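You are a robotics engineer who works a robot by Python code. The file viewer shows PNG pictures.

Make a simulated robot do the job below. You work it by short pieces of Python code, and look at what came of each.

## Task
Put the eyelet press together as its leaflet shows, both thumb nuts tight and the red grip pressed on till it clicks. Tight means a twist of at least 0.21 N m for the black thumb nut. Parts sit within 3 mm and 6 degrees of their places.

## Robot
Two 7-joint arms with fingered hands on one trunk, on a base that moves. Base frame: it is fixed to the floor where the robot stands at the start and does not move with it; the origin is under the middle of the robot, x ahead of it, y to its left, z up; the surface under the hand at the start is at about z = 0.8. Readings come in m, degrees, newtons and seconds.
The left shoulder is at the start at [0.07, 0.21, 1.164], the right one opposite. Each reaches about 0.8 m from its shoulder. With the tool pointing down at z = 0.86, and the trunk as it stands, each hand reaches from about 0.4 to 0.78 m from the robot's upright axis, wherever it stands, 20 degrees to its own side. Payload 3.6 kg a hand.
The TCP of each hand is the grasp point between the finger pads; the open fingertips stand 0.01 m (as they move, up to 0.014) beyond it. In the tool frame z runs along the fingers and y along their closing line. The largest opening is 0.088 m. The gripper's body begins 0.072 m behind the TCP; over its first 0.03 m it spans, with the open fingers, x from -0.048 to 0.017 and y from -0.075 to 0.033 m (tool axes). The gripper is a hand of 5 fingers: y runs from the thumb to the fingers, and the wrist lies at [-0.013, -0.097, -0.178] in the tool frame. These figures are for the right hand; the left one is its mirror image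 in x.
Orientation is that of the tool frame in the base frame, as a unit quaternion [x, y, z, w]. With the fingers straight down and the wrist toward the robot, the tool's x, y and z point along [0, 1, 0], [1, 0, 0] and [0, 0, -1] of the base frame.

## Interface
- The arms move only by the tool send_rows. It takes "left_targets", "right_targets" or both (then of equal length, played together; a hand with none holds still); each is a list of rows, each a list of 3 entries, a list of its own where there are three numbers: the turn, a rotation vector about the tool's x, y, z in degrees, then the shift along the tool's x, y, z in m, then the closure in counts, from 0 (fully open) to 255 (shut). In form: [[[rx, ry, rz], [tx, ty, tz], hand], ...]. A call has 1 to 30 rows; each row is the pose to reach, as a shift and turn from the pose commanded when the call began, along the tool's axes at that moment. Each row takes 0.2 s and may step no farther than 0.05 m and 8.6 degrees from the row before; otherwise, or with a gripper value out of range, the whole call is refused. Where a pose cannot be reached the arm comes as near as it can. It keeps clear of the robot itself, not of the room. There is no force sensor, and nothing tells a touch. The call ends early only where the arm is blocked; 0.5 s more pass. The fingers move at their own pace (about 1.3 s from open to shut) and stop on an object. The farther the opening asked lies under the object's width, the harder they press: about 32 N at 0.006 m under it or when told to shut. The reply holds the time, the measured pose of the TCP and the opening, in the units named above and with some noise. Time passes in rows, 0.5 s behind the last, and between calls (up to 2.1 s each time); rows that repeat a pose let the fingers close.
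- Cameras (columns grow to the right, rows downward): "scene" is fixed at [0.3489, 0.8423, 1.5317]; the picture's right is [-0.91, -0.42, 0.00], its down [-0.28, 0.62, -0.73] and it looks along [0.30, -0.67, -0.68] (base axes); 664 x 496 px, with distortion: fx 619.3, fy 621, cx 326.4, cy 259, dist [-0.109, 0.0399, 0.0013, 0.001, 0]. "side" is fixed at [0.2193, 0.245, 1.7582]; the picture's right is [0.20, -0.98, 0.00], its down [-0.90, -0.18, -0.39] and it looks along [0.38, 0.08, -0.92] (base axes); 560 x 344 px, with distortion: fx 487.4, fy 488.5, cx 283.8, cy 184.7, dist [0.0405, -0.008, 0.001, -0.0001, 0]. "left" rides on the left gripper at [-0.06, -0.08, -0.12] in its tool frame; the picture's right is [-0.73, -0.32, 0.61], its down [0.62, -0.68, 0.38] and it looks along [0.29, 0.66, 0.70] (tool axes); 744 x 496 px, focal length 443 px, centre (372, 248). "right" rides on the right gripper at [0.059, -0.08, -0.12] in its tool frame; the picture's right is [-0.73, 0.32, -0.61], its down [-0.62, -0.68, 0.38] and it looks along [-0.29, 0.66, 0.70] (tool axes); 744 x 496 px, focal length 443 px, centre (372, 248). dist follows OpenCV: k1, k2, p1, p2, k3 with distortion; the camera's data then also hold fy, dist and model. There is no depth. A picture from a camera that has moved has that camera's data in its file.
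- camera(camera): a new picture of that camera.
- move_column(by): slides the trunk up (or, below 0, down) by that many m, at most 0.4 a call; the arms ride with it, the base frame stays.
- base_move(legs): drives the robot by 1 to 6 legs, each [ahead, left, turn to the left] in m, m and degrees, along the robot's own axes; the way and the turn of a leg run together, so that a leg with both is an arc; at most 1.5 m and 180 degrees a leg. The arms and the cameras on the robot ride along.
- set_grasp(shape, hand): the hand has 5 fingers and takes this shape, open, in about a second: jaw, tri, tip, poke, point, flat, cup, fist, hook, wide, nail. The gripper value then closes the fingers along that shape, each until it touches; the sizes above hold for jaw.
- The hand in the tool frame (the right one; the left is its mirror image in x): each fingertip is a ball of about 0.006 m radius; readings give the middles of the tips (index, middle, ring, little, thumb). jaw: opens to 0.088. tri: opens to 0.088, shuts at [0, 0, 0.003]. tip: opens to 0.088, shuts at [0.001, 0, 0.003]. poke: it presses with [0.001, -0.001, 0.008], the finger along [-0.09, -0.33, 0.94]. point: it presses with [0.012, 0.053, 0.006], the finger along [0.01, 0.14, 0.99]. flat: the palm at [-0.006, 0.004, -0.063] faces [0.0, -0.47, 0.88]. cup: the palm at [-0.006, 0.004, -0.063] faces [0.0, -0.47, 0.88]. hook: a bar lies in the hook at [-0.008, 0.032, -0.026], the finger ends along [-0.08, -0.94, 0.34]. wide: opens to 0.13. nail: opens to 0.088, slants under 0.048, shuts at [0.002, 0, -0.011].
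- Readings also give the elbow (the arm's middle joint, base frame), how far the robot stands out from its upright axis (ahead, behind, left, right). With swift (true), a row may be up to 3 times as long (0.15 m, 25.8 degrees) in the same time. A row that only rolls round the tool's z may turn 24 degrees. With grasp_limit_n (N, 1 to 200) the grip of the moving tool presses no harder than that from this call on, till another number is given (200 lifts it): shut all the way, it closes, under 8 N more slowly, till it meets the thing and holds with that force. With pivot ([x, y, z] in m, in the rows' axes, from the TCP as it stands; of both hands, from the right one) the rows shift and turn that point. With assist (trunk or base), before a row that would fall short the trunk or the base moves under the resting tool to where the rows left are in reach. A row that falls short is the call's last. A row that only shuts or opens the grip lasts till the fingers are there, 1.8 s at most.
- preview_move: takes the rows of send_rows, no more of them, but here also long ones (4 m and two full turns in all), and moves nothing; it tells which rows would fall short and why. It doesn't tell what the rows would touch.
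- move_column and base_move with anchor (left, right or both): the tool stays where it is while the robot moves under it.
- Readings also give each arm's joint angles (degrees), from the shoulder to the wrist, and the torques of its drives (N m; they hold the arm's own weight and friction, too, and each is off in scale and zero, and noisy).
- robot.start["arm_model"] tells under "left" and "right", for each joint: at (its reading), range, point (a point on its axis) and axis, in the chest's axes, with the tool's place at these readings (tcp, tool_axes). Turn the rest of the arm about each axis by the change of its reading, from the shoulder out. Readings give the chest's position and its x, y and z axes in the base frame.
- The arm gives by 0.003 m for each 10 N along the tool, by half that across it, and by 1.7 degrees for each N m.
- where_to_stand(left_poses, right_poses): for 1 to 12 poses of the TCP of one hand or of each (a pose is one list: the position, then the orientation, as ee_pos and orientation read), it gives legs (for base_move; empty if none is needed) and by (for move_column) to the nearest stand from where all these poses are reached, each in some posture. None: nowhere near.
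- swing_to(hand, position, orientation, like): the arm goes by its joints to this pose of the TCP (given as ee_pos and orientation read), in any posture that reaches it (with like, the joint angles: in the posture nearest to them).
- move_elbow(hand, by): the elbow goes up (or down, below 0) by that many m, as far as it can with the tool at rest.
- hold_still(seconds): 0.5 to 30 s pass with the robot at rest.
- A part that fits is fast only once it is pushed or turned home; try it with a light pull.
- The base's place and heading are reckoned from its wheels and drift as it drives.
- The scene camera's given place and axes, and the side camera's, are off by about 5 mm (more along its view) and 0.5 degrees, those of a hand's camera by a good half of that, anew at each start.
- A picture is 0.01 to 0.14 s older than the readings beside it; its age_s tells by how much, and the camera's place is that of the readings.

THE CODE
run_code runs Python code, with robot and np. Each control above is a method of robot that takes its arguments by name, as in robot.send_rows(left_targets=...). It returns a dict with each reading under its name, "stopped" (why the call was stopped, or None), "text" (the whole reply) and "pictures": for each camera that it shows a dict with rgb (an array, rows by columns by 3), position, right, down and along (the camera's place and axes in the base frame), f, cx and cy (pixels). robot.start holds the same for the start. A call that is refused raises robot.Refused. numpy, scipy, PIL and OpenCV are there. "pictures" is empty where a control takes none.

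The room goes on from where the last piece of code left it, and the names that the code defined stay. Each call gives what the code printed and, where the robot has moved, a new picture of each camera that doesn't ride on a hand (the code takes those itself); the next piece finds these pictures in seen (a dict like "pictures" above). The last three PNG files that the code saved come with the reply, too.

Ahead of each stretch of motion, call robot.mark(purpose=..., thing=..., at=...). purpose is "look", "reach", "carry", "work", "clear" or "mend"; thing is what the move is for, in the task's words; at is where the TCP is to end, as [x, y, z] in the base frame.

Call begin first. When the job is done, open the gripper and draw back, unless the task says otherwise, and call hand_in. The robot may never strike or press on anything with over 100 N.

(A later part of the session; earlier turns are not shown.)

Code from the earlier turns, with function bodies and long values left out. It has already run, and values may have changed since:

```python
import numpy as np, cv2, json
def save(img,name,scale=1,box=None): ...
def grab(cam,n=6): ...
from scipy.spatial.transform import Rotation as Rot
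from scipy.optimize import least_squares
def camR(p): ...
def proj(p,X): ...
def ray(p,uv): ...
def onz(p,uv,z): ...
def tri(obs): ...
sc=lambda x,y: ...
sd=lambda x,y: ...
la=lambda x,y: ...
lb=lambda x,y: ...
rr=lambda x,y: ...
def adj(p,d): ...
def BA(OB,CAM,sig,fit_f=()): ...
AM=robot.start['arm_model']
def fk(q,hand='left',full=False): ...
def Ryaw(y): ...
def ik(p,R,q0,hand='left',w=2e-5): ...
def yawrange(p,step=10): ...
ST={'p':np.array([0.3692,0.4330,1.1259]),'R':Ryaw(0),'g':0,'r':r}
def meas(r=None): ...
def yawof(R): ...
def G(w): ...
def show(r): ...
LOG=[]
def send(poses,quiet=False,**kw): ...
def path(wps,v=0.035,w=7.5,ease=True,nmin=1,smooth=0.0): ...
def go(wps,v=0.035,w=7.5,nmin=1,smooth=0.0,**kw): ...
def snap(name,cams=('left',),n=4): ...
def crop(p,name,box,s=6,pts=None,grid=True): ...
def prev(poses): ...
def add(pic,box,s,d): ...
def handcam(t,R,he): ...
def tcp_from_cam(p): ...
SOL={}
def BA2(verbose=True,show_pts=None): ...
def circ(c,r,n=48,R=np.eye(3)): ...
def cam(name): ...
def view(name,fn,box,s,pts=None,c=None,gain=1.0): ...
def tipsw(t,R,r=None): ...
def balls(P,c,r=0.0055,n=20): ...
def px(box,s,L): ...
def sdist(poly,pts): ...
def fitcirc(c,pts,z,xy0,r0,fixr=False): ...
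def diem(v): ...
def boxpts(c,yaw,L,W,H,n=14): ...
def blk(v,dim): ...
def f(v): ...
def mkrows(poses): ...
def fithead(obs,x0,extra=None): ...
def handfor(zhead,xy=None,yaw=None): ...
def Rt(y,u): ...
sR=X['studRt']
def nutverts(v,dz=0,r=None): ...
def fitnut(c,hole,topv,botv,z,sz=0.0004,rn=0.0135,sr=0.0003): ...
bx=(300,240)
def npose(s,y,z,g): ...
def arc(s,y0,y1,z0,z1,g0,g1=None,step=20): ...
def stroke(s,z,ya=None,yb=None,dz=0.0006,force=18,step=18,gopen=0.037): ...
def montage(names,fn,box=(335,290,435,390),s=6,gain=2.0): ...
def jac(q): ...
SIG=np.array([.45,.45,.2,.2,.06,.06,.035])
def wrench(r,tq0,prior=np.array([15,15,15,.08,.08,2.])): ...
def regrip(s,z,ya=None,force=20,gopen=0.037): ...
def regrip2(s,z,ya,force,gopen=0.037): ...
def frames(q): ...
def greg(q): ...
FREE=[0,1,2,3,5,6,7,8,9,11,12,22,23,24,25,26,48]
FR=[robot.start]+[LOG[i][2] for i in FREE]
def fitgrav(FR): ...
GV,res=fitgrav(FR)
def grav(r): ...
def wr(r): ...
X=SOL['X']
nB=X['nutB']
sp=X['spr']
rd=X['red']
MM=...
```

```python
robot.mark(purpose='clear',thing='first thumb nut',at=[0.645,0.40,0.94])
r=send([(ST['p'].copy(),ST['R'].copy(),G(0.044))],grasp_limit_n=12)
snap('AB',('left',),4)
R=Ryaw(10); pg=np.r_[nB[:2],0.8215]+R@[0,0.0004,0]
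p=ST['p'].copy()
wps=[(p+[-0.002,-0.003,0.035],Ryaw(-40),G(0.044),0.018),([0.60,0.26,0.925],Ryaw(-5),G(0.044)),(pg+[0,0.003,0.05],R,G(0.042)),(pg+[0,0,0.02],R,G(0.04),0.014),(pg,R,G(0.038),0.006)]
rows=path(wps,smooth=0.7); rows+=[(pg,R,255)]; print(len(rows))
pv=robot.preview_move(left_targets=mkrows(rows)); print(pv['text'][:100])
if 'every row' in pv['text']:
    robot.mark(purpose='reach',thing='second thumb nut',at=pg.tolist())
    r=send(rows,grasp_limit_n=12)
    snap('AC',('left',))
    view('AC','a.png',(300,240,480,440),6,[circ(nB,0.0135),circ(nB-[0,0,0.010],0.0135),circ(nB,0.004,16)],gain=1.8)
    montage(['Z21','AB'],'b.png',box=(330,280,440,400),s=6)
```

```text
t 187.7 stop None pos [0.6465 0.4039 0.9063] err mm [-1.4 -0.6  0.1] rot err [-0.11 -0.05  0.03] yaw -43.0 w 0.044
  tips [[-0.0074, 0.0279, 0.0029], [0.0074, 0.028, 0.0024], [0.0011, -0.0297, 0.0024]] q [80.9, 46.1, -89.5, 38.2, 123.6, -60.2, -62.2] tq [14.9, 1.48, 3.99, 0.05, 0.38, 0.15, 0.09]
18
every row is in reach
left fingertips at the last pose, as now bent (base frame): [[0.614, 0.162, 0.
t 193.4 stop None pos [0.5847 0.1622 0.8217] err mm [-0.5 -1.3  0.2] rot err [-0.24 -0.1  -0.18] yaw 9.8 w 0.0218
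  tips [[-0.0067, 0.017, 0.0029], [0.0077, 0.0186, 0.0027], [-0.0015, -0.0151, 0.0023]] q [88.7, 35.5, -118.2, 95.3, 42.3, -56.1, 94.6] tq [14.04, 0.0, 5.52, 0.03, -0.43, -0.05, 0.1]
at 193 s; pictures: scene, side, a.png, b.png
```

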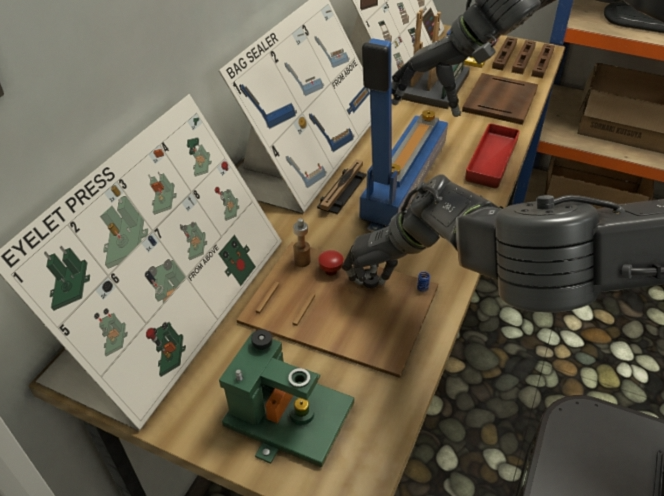

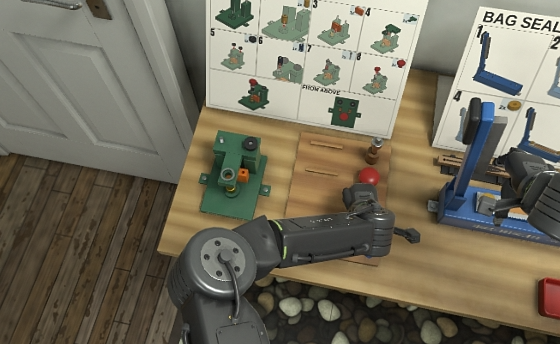

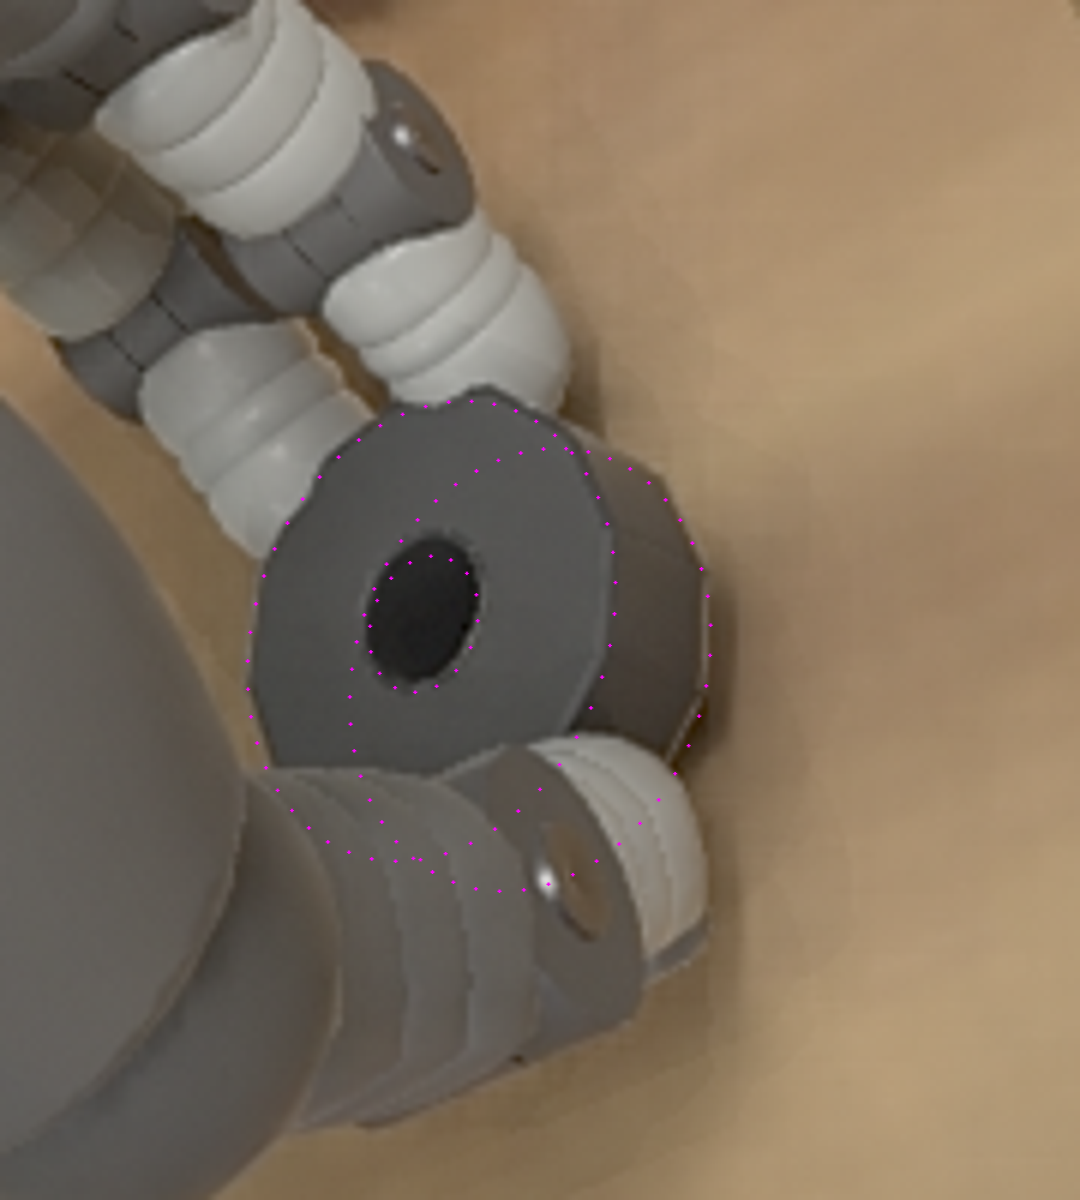

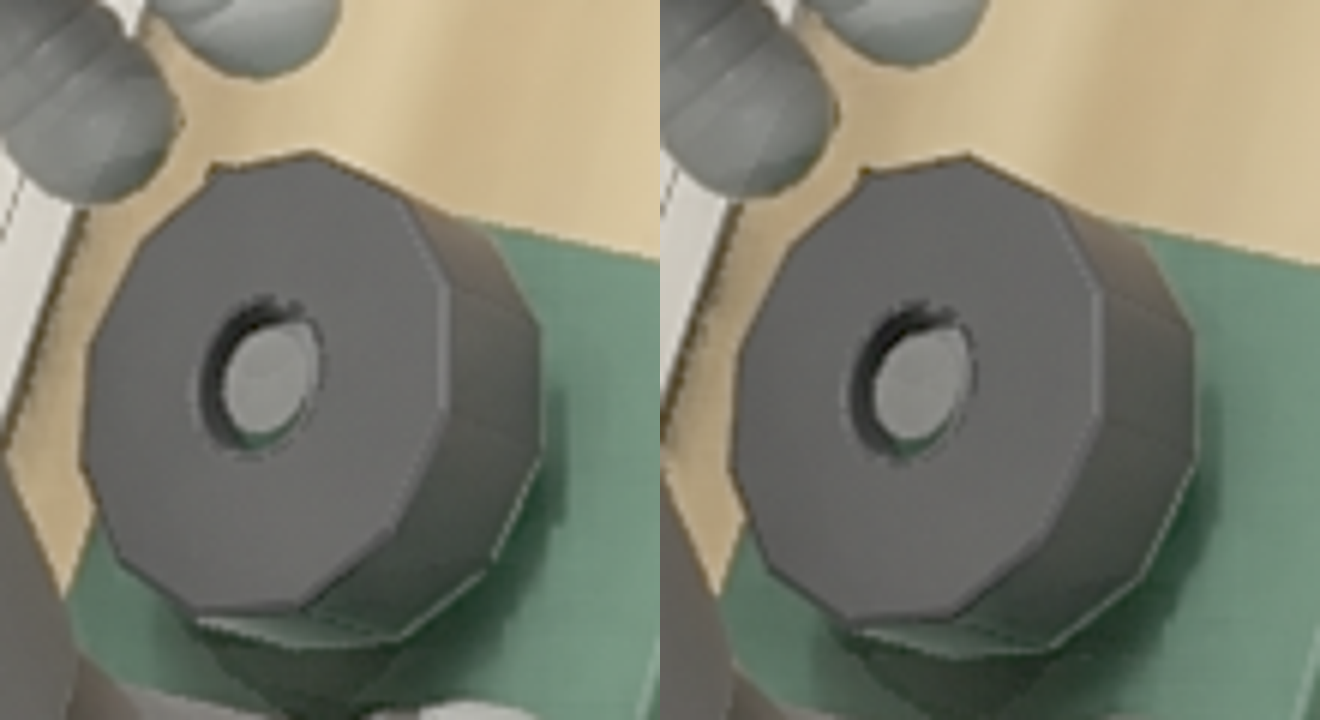

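```python
robot.mark(purpose='carry',thing='second thumb nut',at=[0.6475,0.465,0.912])
p=ST['p'].copy(); sL=SOL['X']['studLt']
R=Ryaw(83); h=np.r_[sL[:2],0]-R@[0.001,0.0008,0]
wps=[(p+[0,0.004,0.045],Ryaw(10),255,0.018),([0.615,0.33,0.945],Ryaw(50),255),(h+[-0.002,-0.002,0.947],R,255,0.028),(h+[0,0,0.927],R,255,0.006)]
rows=path(wps,smooth=0.7); print(len(rows))
pv=robot.preview_move(left_targets=mkrows(rows)); print(pv['text'][:200])
if 'every row' in pv['text']:
    r=send(rows)
    snap('AD',('left','scene'),6)
    view('AD','a.png',(0,0,744,496),2,[sR[None],sL[None],SOL['X']['lfc'][None]],gain=1.3)
    view('AD','b.png',(300,240,480,440),6,gain=1.8)
```

```text
18
every row is in reach
left fingertips at the last pose, as now bent (base frame): [[0.657, 0.48, 0.924], [0.643, 0.483, 0.924], [0.627, 0.461, 0.979], [0.618, 0.461, 0.984], [0.648, 0.449, 0.925]]
t 197.4 stop None pos [0.6499 0.4646 0.9274] err mm [1.5 0.5 0.4] rot err [-0.11  0.12 -0.11] yaw 82.9 w 0.0212
  tips [[-0.0069, 0.0147, 0.0037], [0.0076, 0.0167, 0.0032], [0.0014, -0.0149, 0.0015]] q [94.4, 35.3, -117.9, 43.8, 73.3, -77.0, 97.2] tq [15.48, -1.08, 3.43, -2.11, -0.53, 0.0, 0.08]
at 197 s; pictures: scene, side, a.png, b.png
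```

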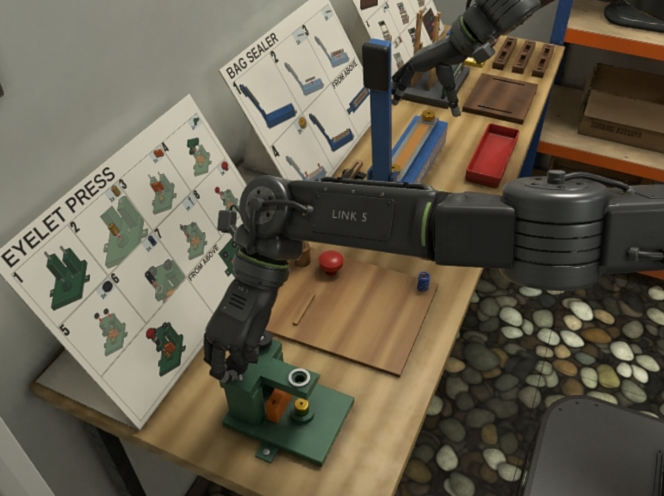

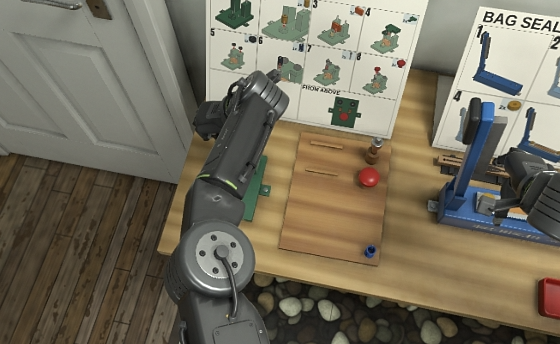

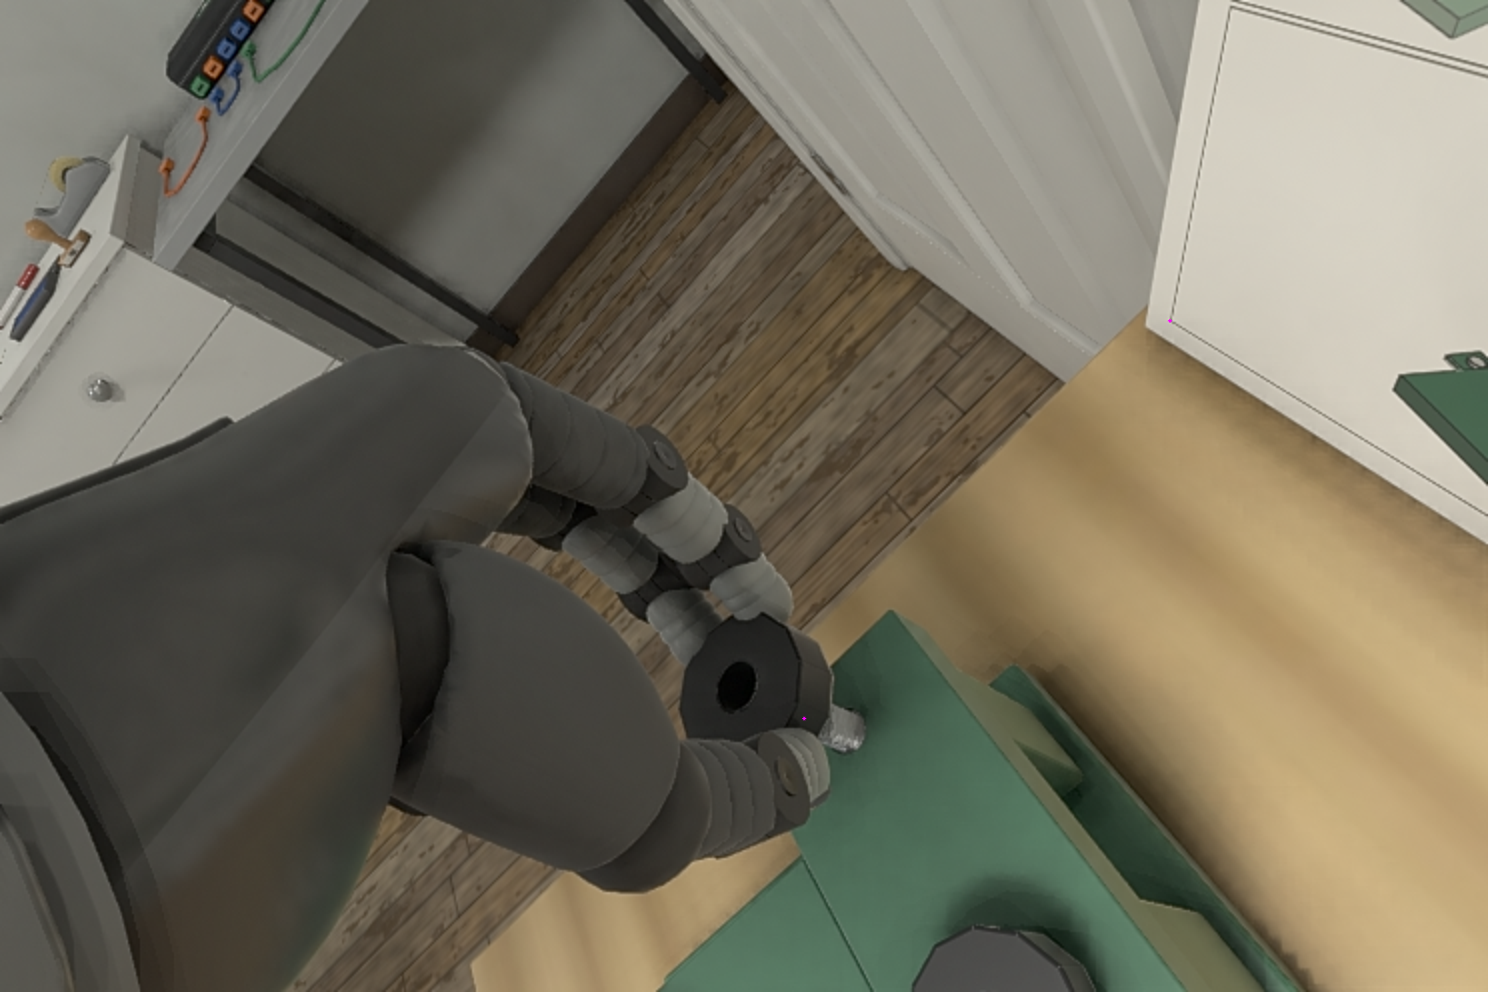

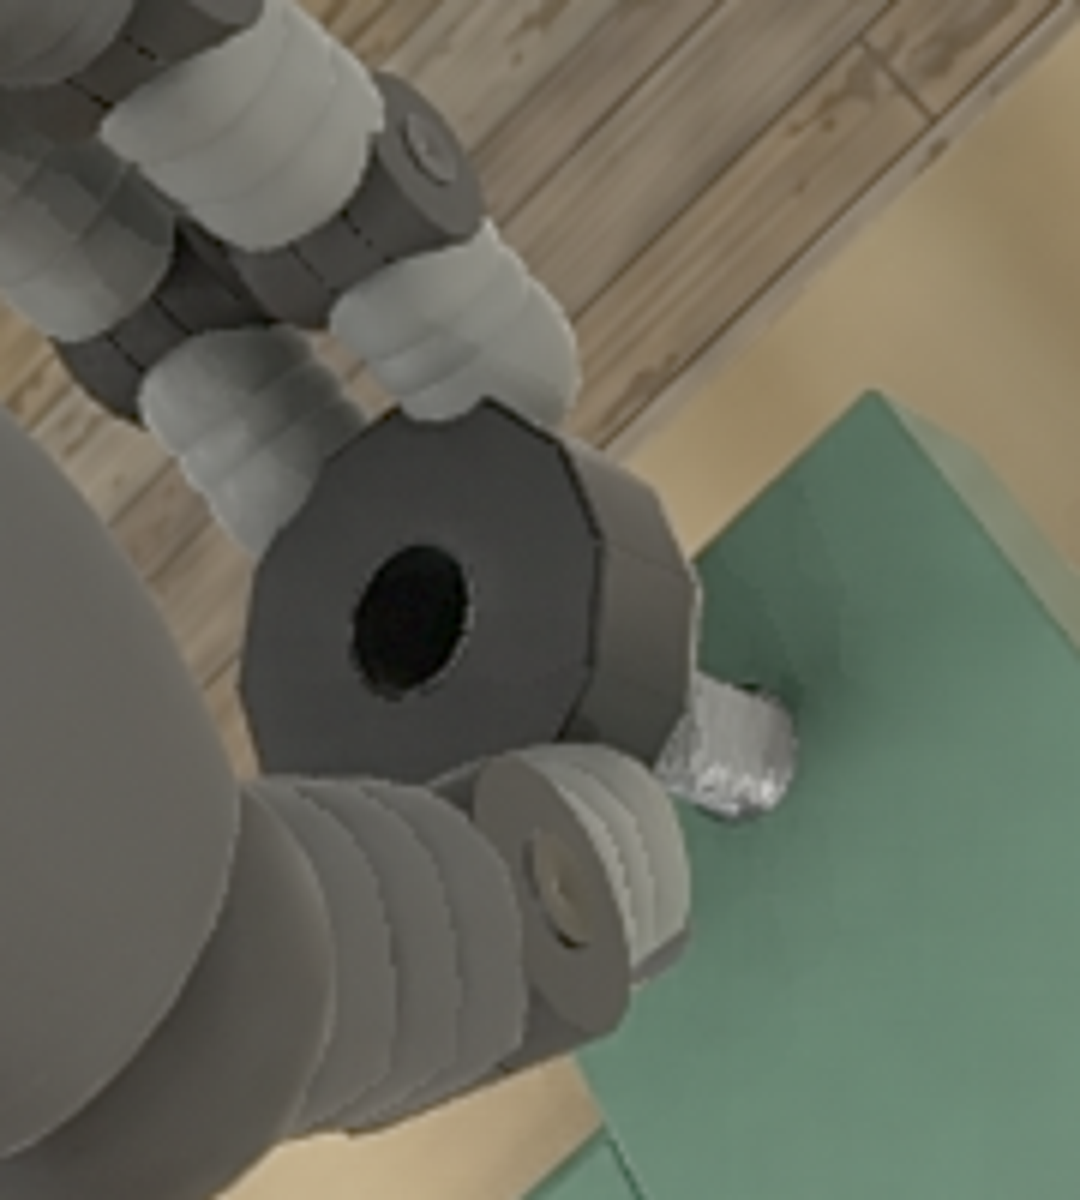

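```python
c=cam('AD'); t,R=c['tcp']
v=fitnut(c,px(bx,6,[(412,621)])[0],px(bx,6,[(560,441),(602,543),(591,668),(239,686),(255,572),(484,396)]),px(bx,6,[(652,488),(697,581),(690,697)]),t[2]+0.0017,sz=0.0007,rn=0.0136,sr=0.0001)
nb=v[:3]+Rot.from_rotvec([v[3],v[4],0]).as_matrix()@[0,0,-0.015]; sb=onz(c,px(bx,6,[(738,754)])[0],0.8943)
print('bottom',nb,'stud',sL,'stud seen',sb,'tcp',t,'in tool',R.T@(v[:3]-t),ST['p'])
view('AD','b.png',(300,240,480,440),6,[nutverts(v),nutverts(v,-0.01),circ(v[:3],0.0042,24),circ(sb,0.0043,24)],gain=1.8)
```

```text
top [0.6483 0.4662 0.929 ] tilt [ 0.5 -0.6] ang 6.2 r 0.0136 res [ 0.7 -2.2 -0.7  0.9 -0.4 -0.3  0.7 -0.2  0.4 -0.  -0.5  0.  -1.7 -0.1  0.5 -0.4 -0.1  0.8  0.2  2.6 -0.1  0.1  0.1 -0.1]
bottom [0.6484 0.4663 0.914 ] stud [0.6475 0.465  0.908 ] stud seen [0.6484 0.4646 0.8943] tcp [0.6499 0.4646 0.9274] in tool [ 0.0018  0.0014 -0.0016] [0.6484 0.4641 0.927 ]
at 197 s; pictures: b.png
```

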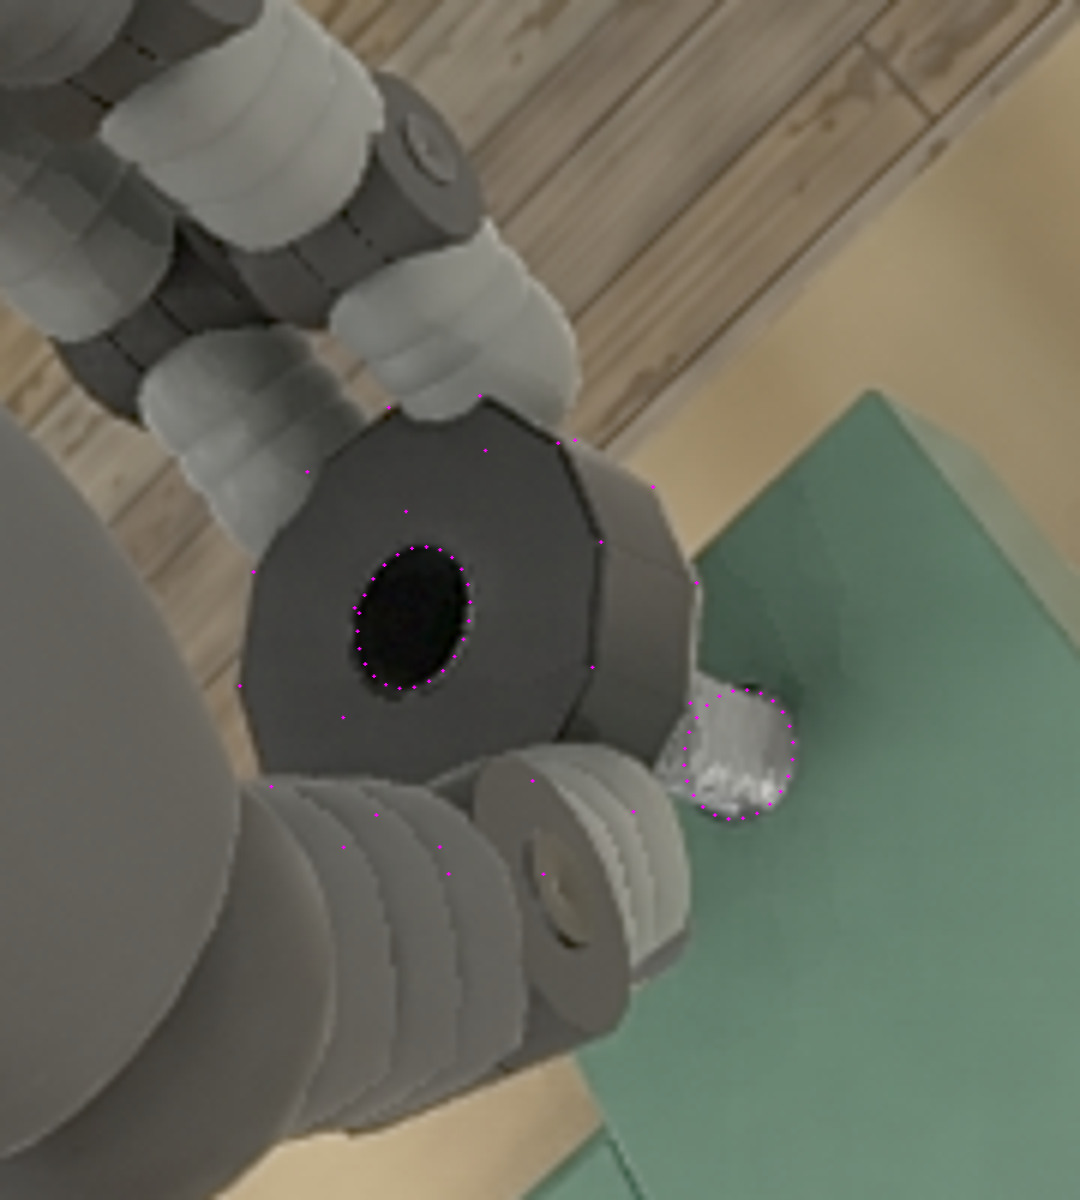

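```python
R=Ryaw(83)
r=go([([0.6484,0.4626,0.9235],R,255,0.002),([0.6484,0.4626,0.9175],R,255,0.002)]); w=wr(r); print(np.round(w,2))
if w[2]>-2.5:
    r=go([([0.6484,0.4626,0.9100],R,255,0.002)]); w=wr(r); print(np.round(w,2))
snap('AE',('left',),4)
view('AE','b.png',(300,240,480,440),6,[nutverts(v)-t+meas()[0],circ(np.r_[sL[:2],0.8943],0.0043,24)],gain=2)
for ye in (-40,-35,-30,-25):
    pv=robot.preview_move(left_targets=mkrows(arc(sL,83,ye,0.910,0.910,255,step=8))); print(ye,pv['text'][:150])
    if 'every row' in pv['text']: break
```

```text
t 199.3 stop None pos [0.6481 0.4629 0.9171] err mm [-0.3  0.3 -0.4] rot err [-0.11  0.12 -0.11] yaw 82.9 w 0.0215
  tips [[-0.0069, 0.0147, 0.0037], [0.0087, 0.0178, 0.0029], [0.0014, -0.0149, 0.0015]] q [93.3, 35.2, -117.8, 44.0, 72.8, -76.3, 98.1] tq [16.26, -0.15, 3.37, -1.8, -0.39, -0.16, 0.05]
[-0.99 -0.54  0.83 -0.06 -0.01 -0.05]
t 200.6 stop None pos [0.6496 0.4643 0.9116] err mm [1.2 1.7 1.6] rot err [ 0.    0.   -0.11] yaw 82.9 w 0.0217
  tips [[-0.0069, 0.0147, 0.0037], [0.0087, 0.0178, 0.0029], [-0.0002, -0.0148, 0.0019]] q [92.4, 34.8, -117.6, 43.0, 72.7, -75.7, 98.1] tq [13.14, -0.12, 2.72, -0.61, 0.22, -0.41, 0.04]
[-2.34 -1.64 -3.94 -0.01 -0.01  0.04]
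-40 left hand would fall short: row 17 (row 17: the arm is stretched; short by 0.002 m and 4.0 degrees; no clear posture reaches the last pose from here; 
-35 every row is in reach
left fingertips at the last pose, as now bent (base frame): [[0.656, 0.45, 0.907], [0.667, 0.461, 0.907], [0.657, 0.484, 0.965],
at 201 s; pictures: scene, side, b.png
```

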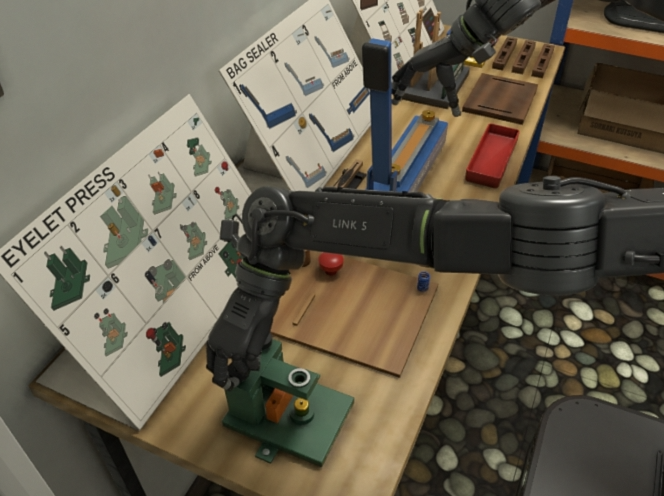

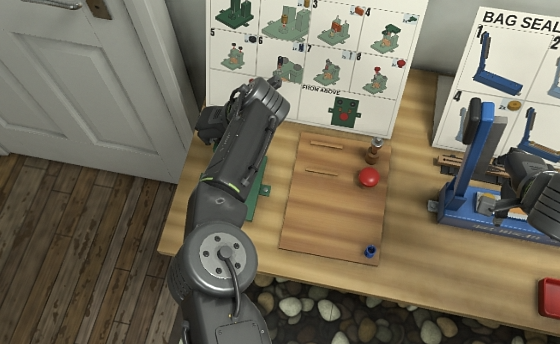

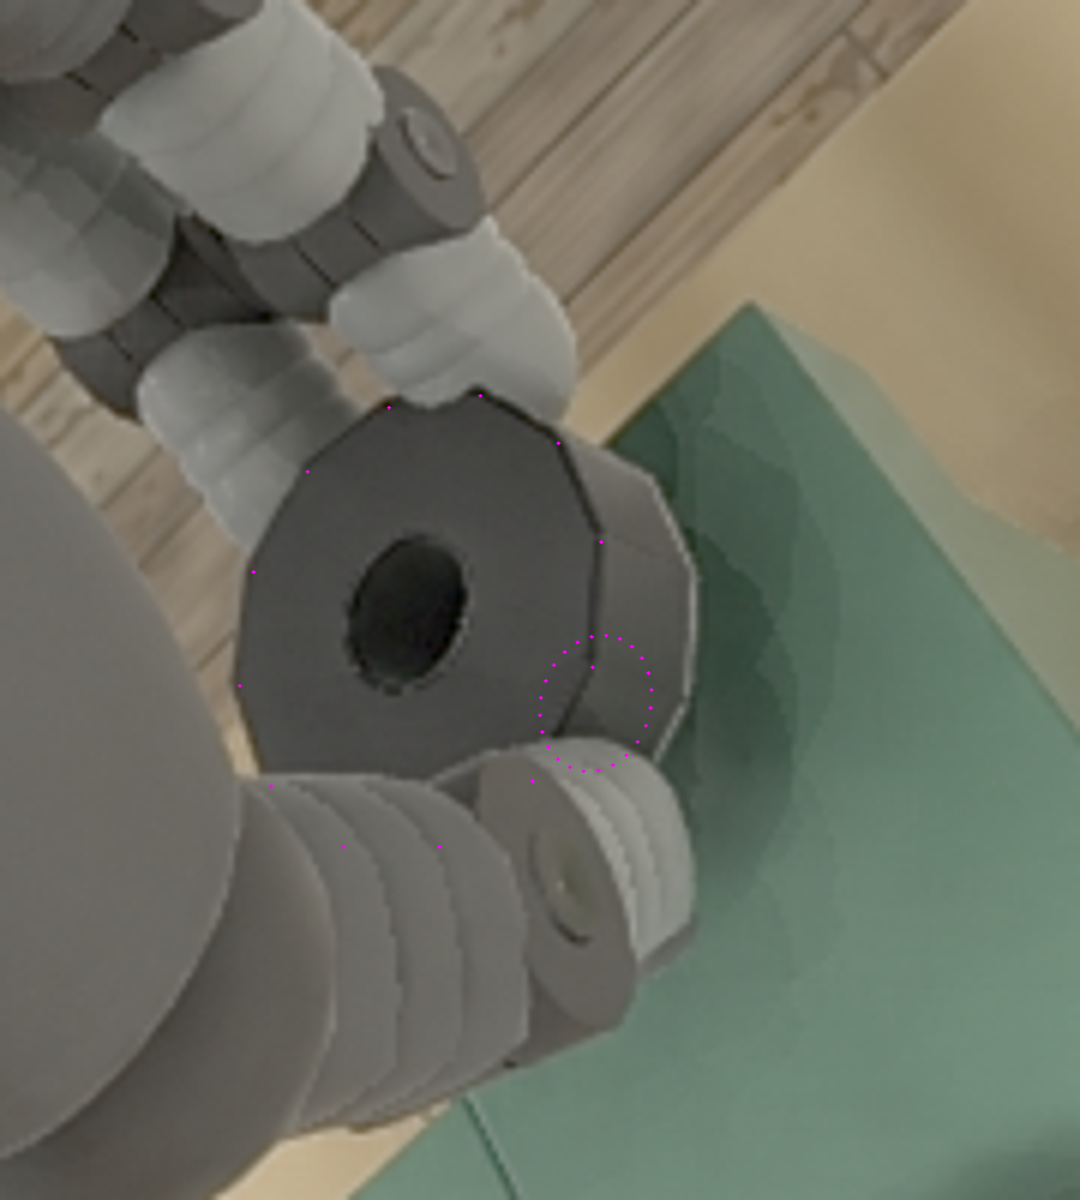

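```python
robot.mark(purpose='work',thing='second thumb nut',at=[sL[0],sL[1],0.906])
OFF=np.array([0.0016,0.0016,0]); YA,YB=88,-24
r=send(arc(sL,83,YB,0.9100,0.9097,255,step=15)); print(np.round(wr(r),2)); snap('n1',('left',),3)
OFF=np.array([0.0004,-0.0006,0])
pv=robot.preview_move(left_targets=mkrows(arc(sL,YB,YA,0.911,0.911,100,step=8))); print(pv['text'][:100])
if 'every row' not in pv['text']: YA=84
for k in (2,3,4):
    r=stroke(sL,0.9118-0.00039*k,dz=0.0004,force=14,step=20,gopen=0.036); print(k,np.round(wr(r),2)); snap('n%d'%k,('left',),3)
    if r['stopped']: break
montage(['n1','n2','n3','n4'],'a.png')
```

```text
t 203.0 stop None pos [0.646  0.4646 0.9111] err mm [0.6 0.4 1.4] rot err [-0.06  0.1  -0.08] yaw -24.1 w 0.0197
  tips [[-0.0069, 0.0147, 0.0037], [0.0071, 0.0191, 0.0029], [-0.0003, -0.0149, 0.0026]] q [82.8, 51.5, -93.2, 40.9, 119.6, -52.1, -45.6] tq [12.51, 1.71, 3.89, -0.91, 0.04, 0.19, -0.01]
[-0.39  1.35 -1.08 -0.04 -0.01 -0.11]
every row is in reach
left fingertips at the last pose, as now bent (base frame): [[0.655, 0.481, 0.
Traceback (most recent call last):
  File "code78", line 9, in <module>
    r=stroke(sL,0.9118-0.00039*k,dz=0.0004,force=14,step=20,gopen=0.036); print(k,np.round(wr(r),2)); snap('n%d'%k,('left',),3)
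  File "code58", line 10, in stroke
    return send(rows,grasp_limit_n=force)
  File "code9", line 15, in send
    r=robot.send_rows(left_targets=mkrows(poses),**kw)
Refused: row 2 steps farther than a row can; nothing moved
at 203 s; pictures: scene, side
```

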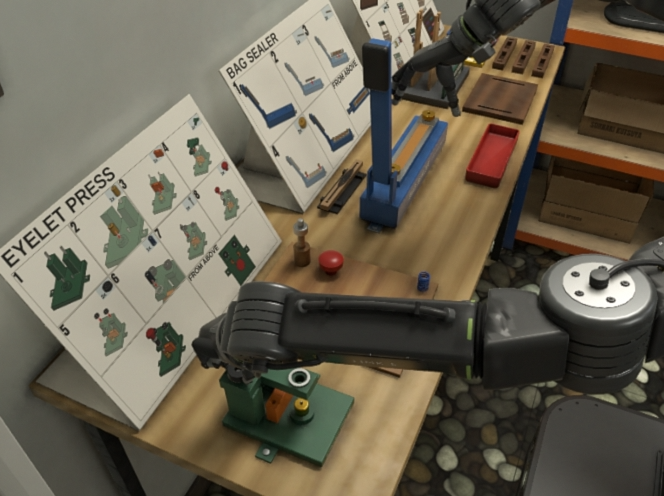

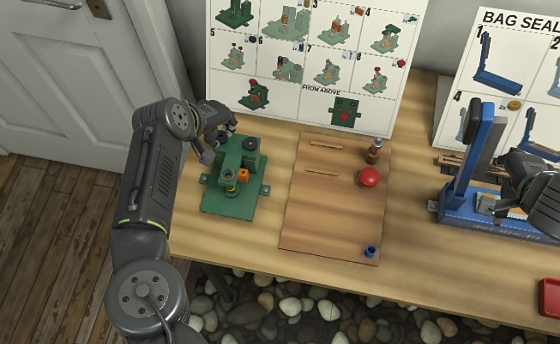

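```python
def arc(s,y0,y1,z0,z1,g0,g1=None,step=20,blend=False):
    n=int(np.ceil(abs(y1-y0)/step))+1; wt=np.ones(n); wt[0]=wt[-1]=0.5; u=np.cumsum(wt)/wt.sum(); g1=g0 if g1 is None else g1
    d=ST['p']-npose(s,y0,z0,0)[0] if blend else np.zeros(3)
    out=[]
    for a in u:
        p,R,g=npose(s,y0+(y1-y0)*a,z0+(z1-z0)*a,g1); out.append((p+(1-a)*d,R,g))
    return out
def stroke(s,z,ya=None,yb=None,dz=0.0004,force=14,step=20,gopen=0.036,quiet=False):
    ya=YA if ya is None else ya; yb=YB if yb is None else yb
    rows=[(ST['p'].copy(),ST['R'].copy(),G(gopen))]
    rows+=arc(s,yawof(ST['R']),ya,ST['p'][2],z,G(gopen),step=22,blend=True)
    rows+=[(rows[-1][0],rows[-1][1],255)]
    rows+=arc(s,ya,yb,z,z-dz,255,step=step)
    return send(rows,grasp_limit_n=force,quiet=quiet)
for k in (2,3,4):
    r=stroke(sL,0.9118-0.00039*k); print(k,np.round(wr(r),2)); snap('n%d'%k,('left',),3)
    if r['stopped']: break
montage(['n1','n2','n3','n4'],'a.png')
```

```text
t 208.5 stop None pos [0.6472 0.4658 0.9105] err mm [-0.7  1.4 -0.1] rot err [-0.29 -0.19  0.08] yaw -23.9 w 0.0187
  tips [[-0.0088, 0.0136, 0.0031], [0.0081, 0.0143, 0.004], [-0.0003, -0.0184, 0.002]] q [82.5, 51.1, -92.6, 40.1, 119.7, -52.0, -46.1] tq [12.91, 2.72, 3.93, -0.91, 0.08, -0.08, 0.02]
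2 [-2.65  1.37  0.58 -0.05 -0.02 -0.09]
t 214.2 stop None pos [0.6495 0.467  0.9103] err mm [1.6 2.6 0.1] rot err [-0.29 -0.19 -0.08] yaw -24.1 w 0.0167
  tips [[-0.0088, 0.0136, 0.0031], [0.0087, 0.0118, 0.0043], [-0.0002, -0.0185, 0.0016]] q [82.8, 50.7, -93.6, 39.3, 120.9, -52.0, -47.0] tq [12.48, 1.08, 3.84, 0.13, 0.47, -0.78, 0.12]
3 [-5.09 -1.81  0.74 -0.05 -0.01 -0.1 ]
t 220.3 stop None pos [0.6481 0.4659 0.9095] err mm [ 0.2  1.5 -0.3] rot err [-0.19 -0.12  0.33] yaw -23.7 w 0.0183
  tips [[-0.0081, 0.013, 0.0028], [0.0072, 0.0138, 0.0023], [-0.0027, -0.0165, 0.0019]] q [82.0, 50.5, -91.3, 38.9, 118.9, -52.7, -46.3] tq [13.76, 2.45, 4.14, -1.17, -0.03, 0.58, -0.04]
4 [ 0.8   2.54  0.11 -0.03 -0.01 -0.1 ]
at 220 s; pictures: scene, side, a.png
```

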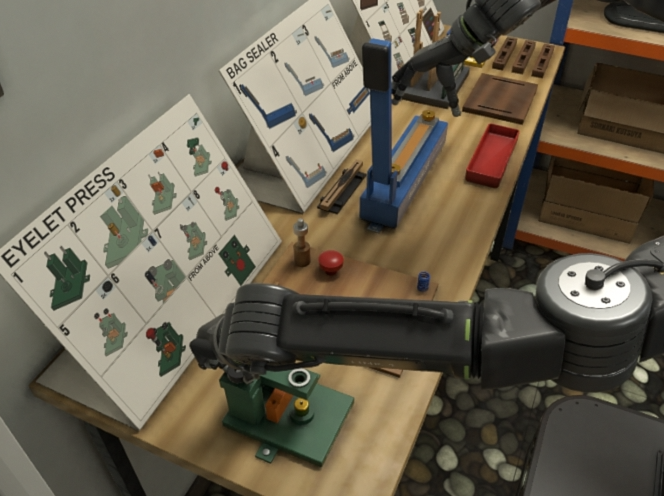

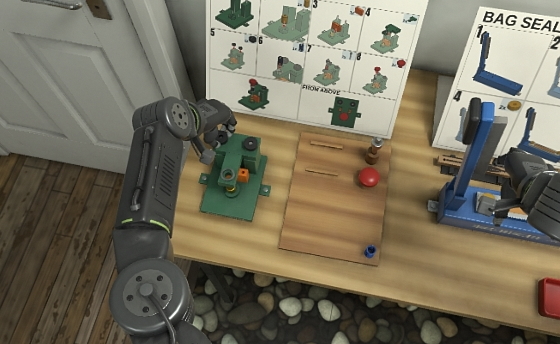

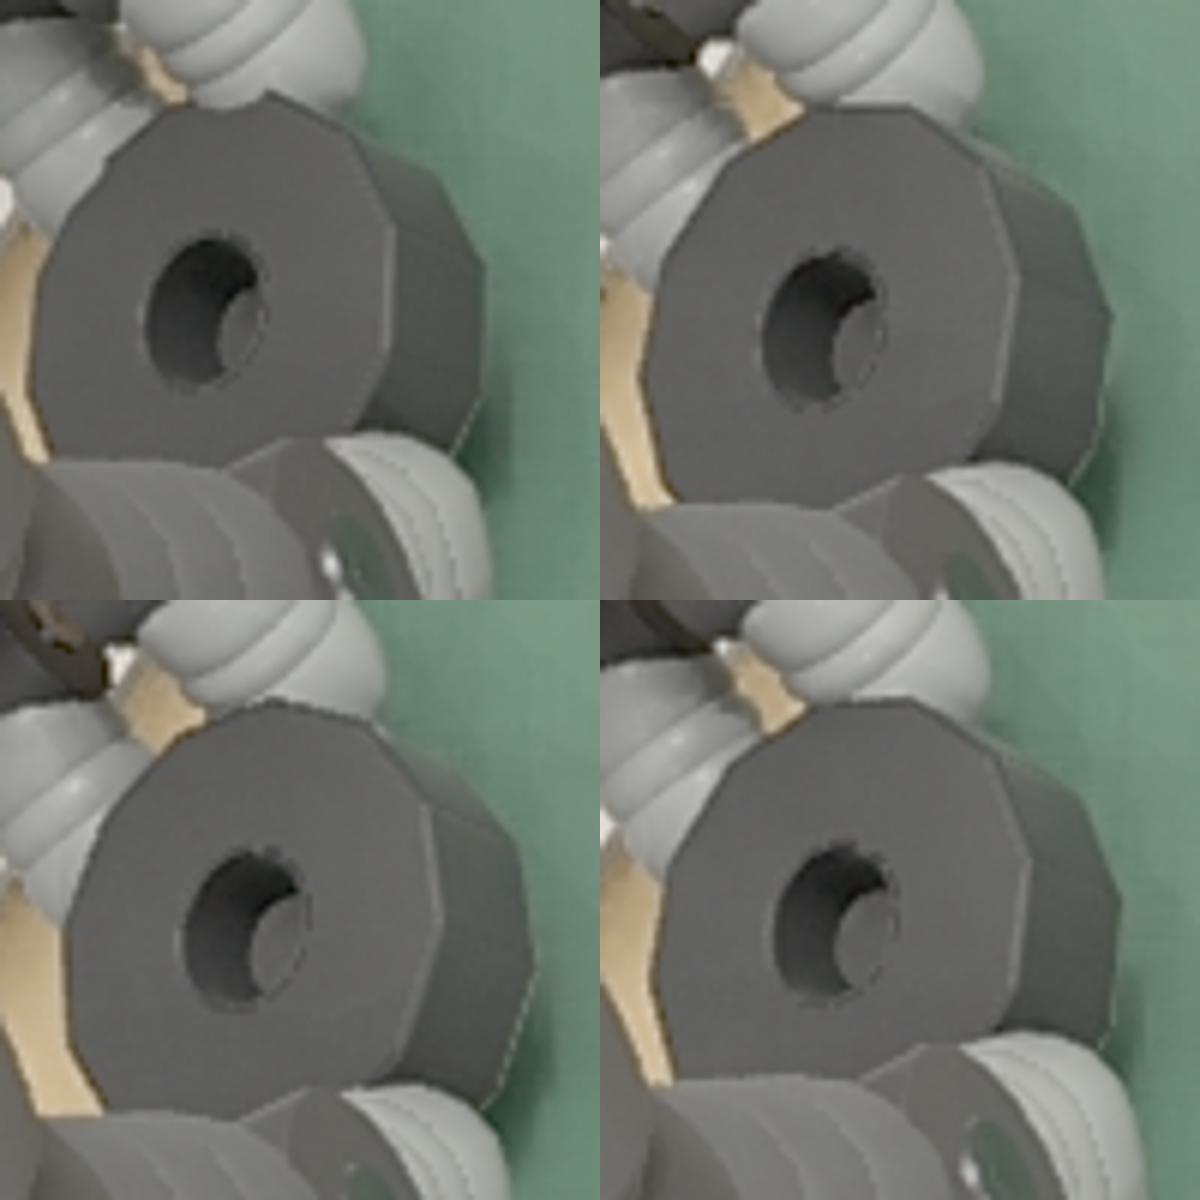

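```python
for k in range(5,13):
    r=stroke(sL,max(0.9118-0.00039*k,0.9066),quiet=True); w=wr(r); print(k,r['clock'],np.round(w,2),r['left_fingertips'][4]); snap('n%d'%k,('left',),3)
    if r['stopped'] or w[5]<-0.22 or r['left_fingertips'][4][0]<-0.006: break
montage(['n%d'%j for j in range(max(1,k-3),k+1)],'a.png')
```

```text
5 226.6 [ 2.95  3.73  0.12 -0.04 -0.01 -0.11] [-0.0001, -0.0165, 0.0019]
6 232.6 [-1.93 -1.34  1.32 -0.03 -0.   -0.1 ] [0.0002, -0.0181, 0.0025]
7 238.7 [ 2.76  3.66  0.54 -0.04 -0.01 -0.13] [-0.0014, -0.0176, 0.0036]
8 244.9 [ 0.21 -0.76 -0.9  -0.03 -0.01 -0.09] [0.0001, -0.0168, 0.0022]
9 250.7 [-0.22  4.17  3.02 -0.03 -0.01 -0.08] [-0.0022, -0.0175, 0.0019]
10 256.4 [-0.07  2.16  2.27 -0.04 -0.01 -0.1 ] [-0.0007, -0.0171, 0.0027]
11 262.1 [-1.42 -1.75 -0.26 -0.04 -0.01 -0.11] [0.0012, -0.0171, 0.0024]
12 268.2 [ 1.05  3.14  2.26 -0.04 -0.01 -0.09] [-0.0014, -0.017, 0.0025]
at 268 s; pictures: scene, side, a.png
```

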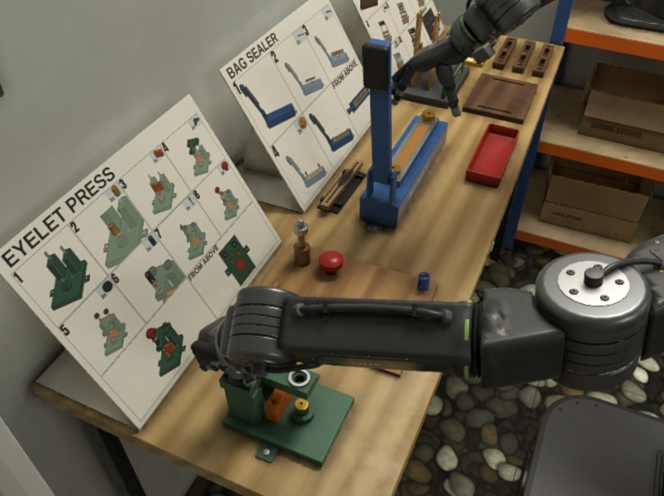

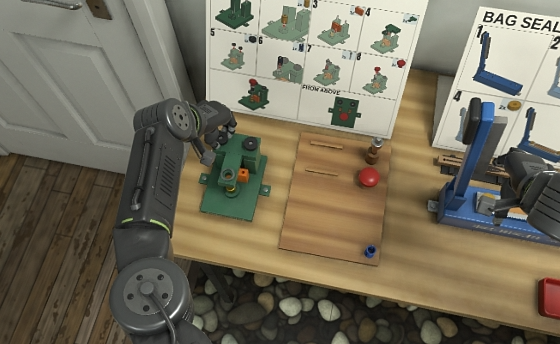

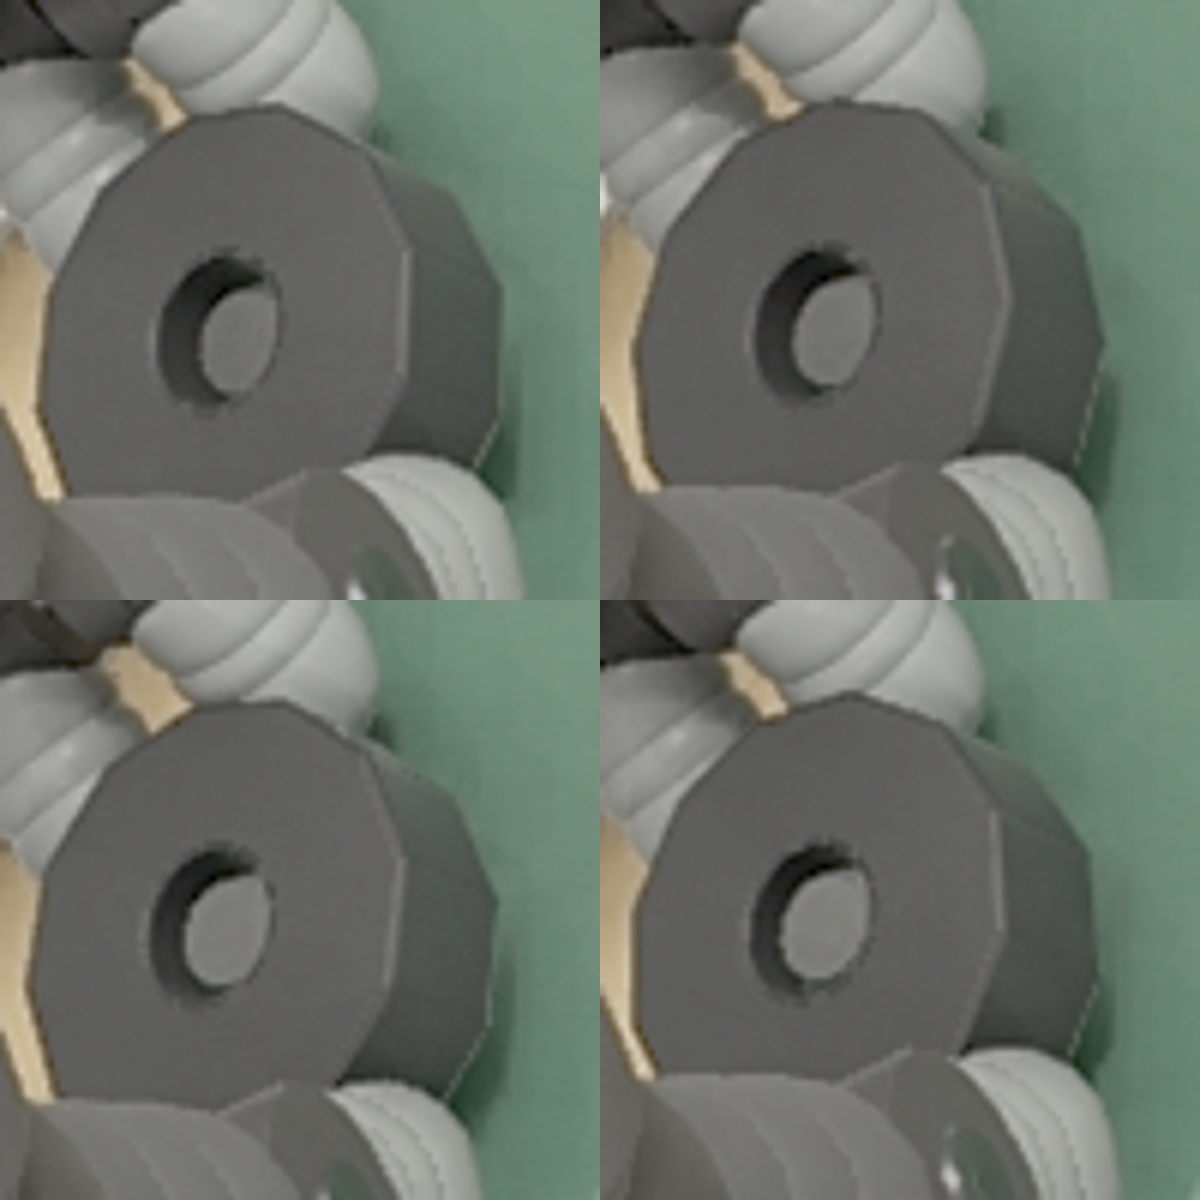

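```python
k=13
r=stroke(sL,0.9066,quiet=True,dz=0.0003); w=wr(r); print(k,r['clock'],np.round(w,2),r['left_fingertips'][4]); snap('n%d'%k,('left',),3)
if w[5]>-0.17:
    k=14
    r=stroke(sL,0.9062,yb=20,dz=0.0002,force=16,step=15); w=wr(r); print(k,r['clock'],np.round(w,2),r['left_fingertips'][4]); snap('n%d'%k,('left',),3)
montage(['n%d'%j for j in range(12,k+1)],'a.png')
```

```text
13 274.3 [ 2.69  5.04  1.06 -0.04 -0.01 -0.12] [-0.0023, -0.0181, 0.0018]
t 279.8 stop None pos [0.6484 0.4665 0.9063] err mm [0.2 1.7 0.3] rot err [ 0.09 -0.07  0.04] yaw 20.0 w 0.0194
  tips [[-0.0072, 0.0151, 0.0033], [0.008, 0.0145, 0.0027], [-0.0001, -0.018, 0.0022]] q [96.9, 54.5, -118.6, 64.2, 79.2, -39.8, 41.1] tq [13.07, -0.97, 5.12, -1.77, -0.18, -0.03, 0.03]
14 279.8 [-3.    0.26  1.76 -0.02  0.04 -0.02] [-0.0001, -0.018, 0.0022]
at 280 s; pictures: scene, side, a.png
```

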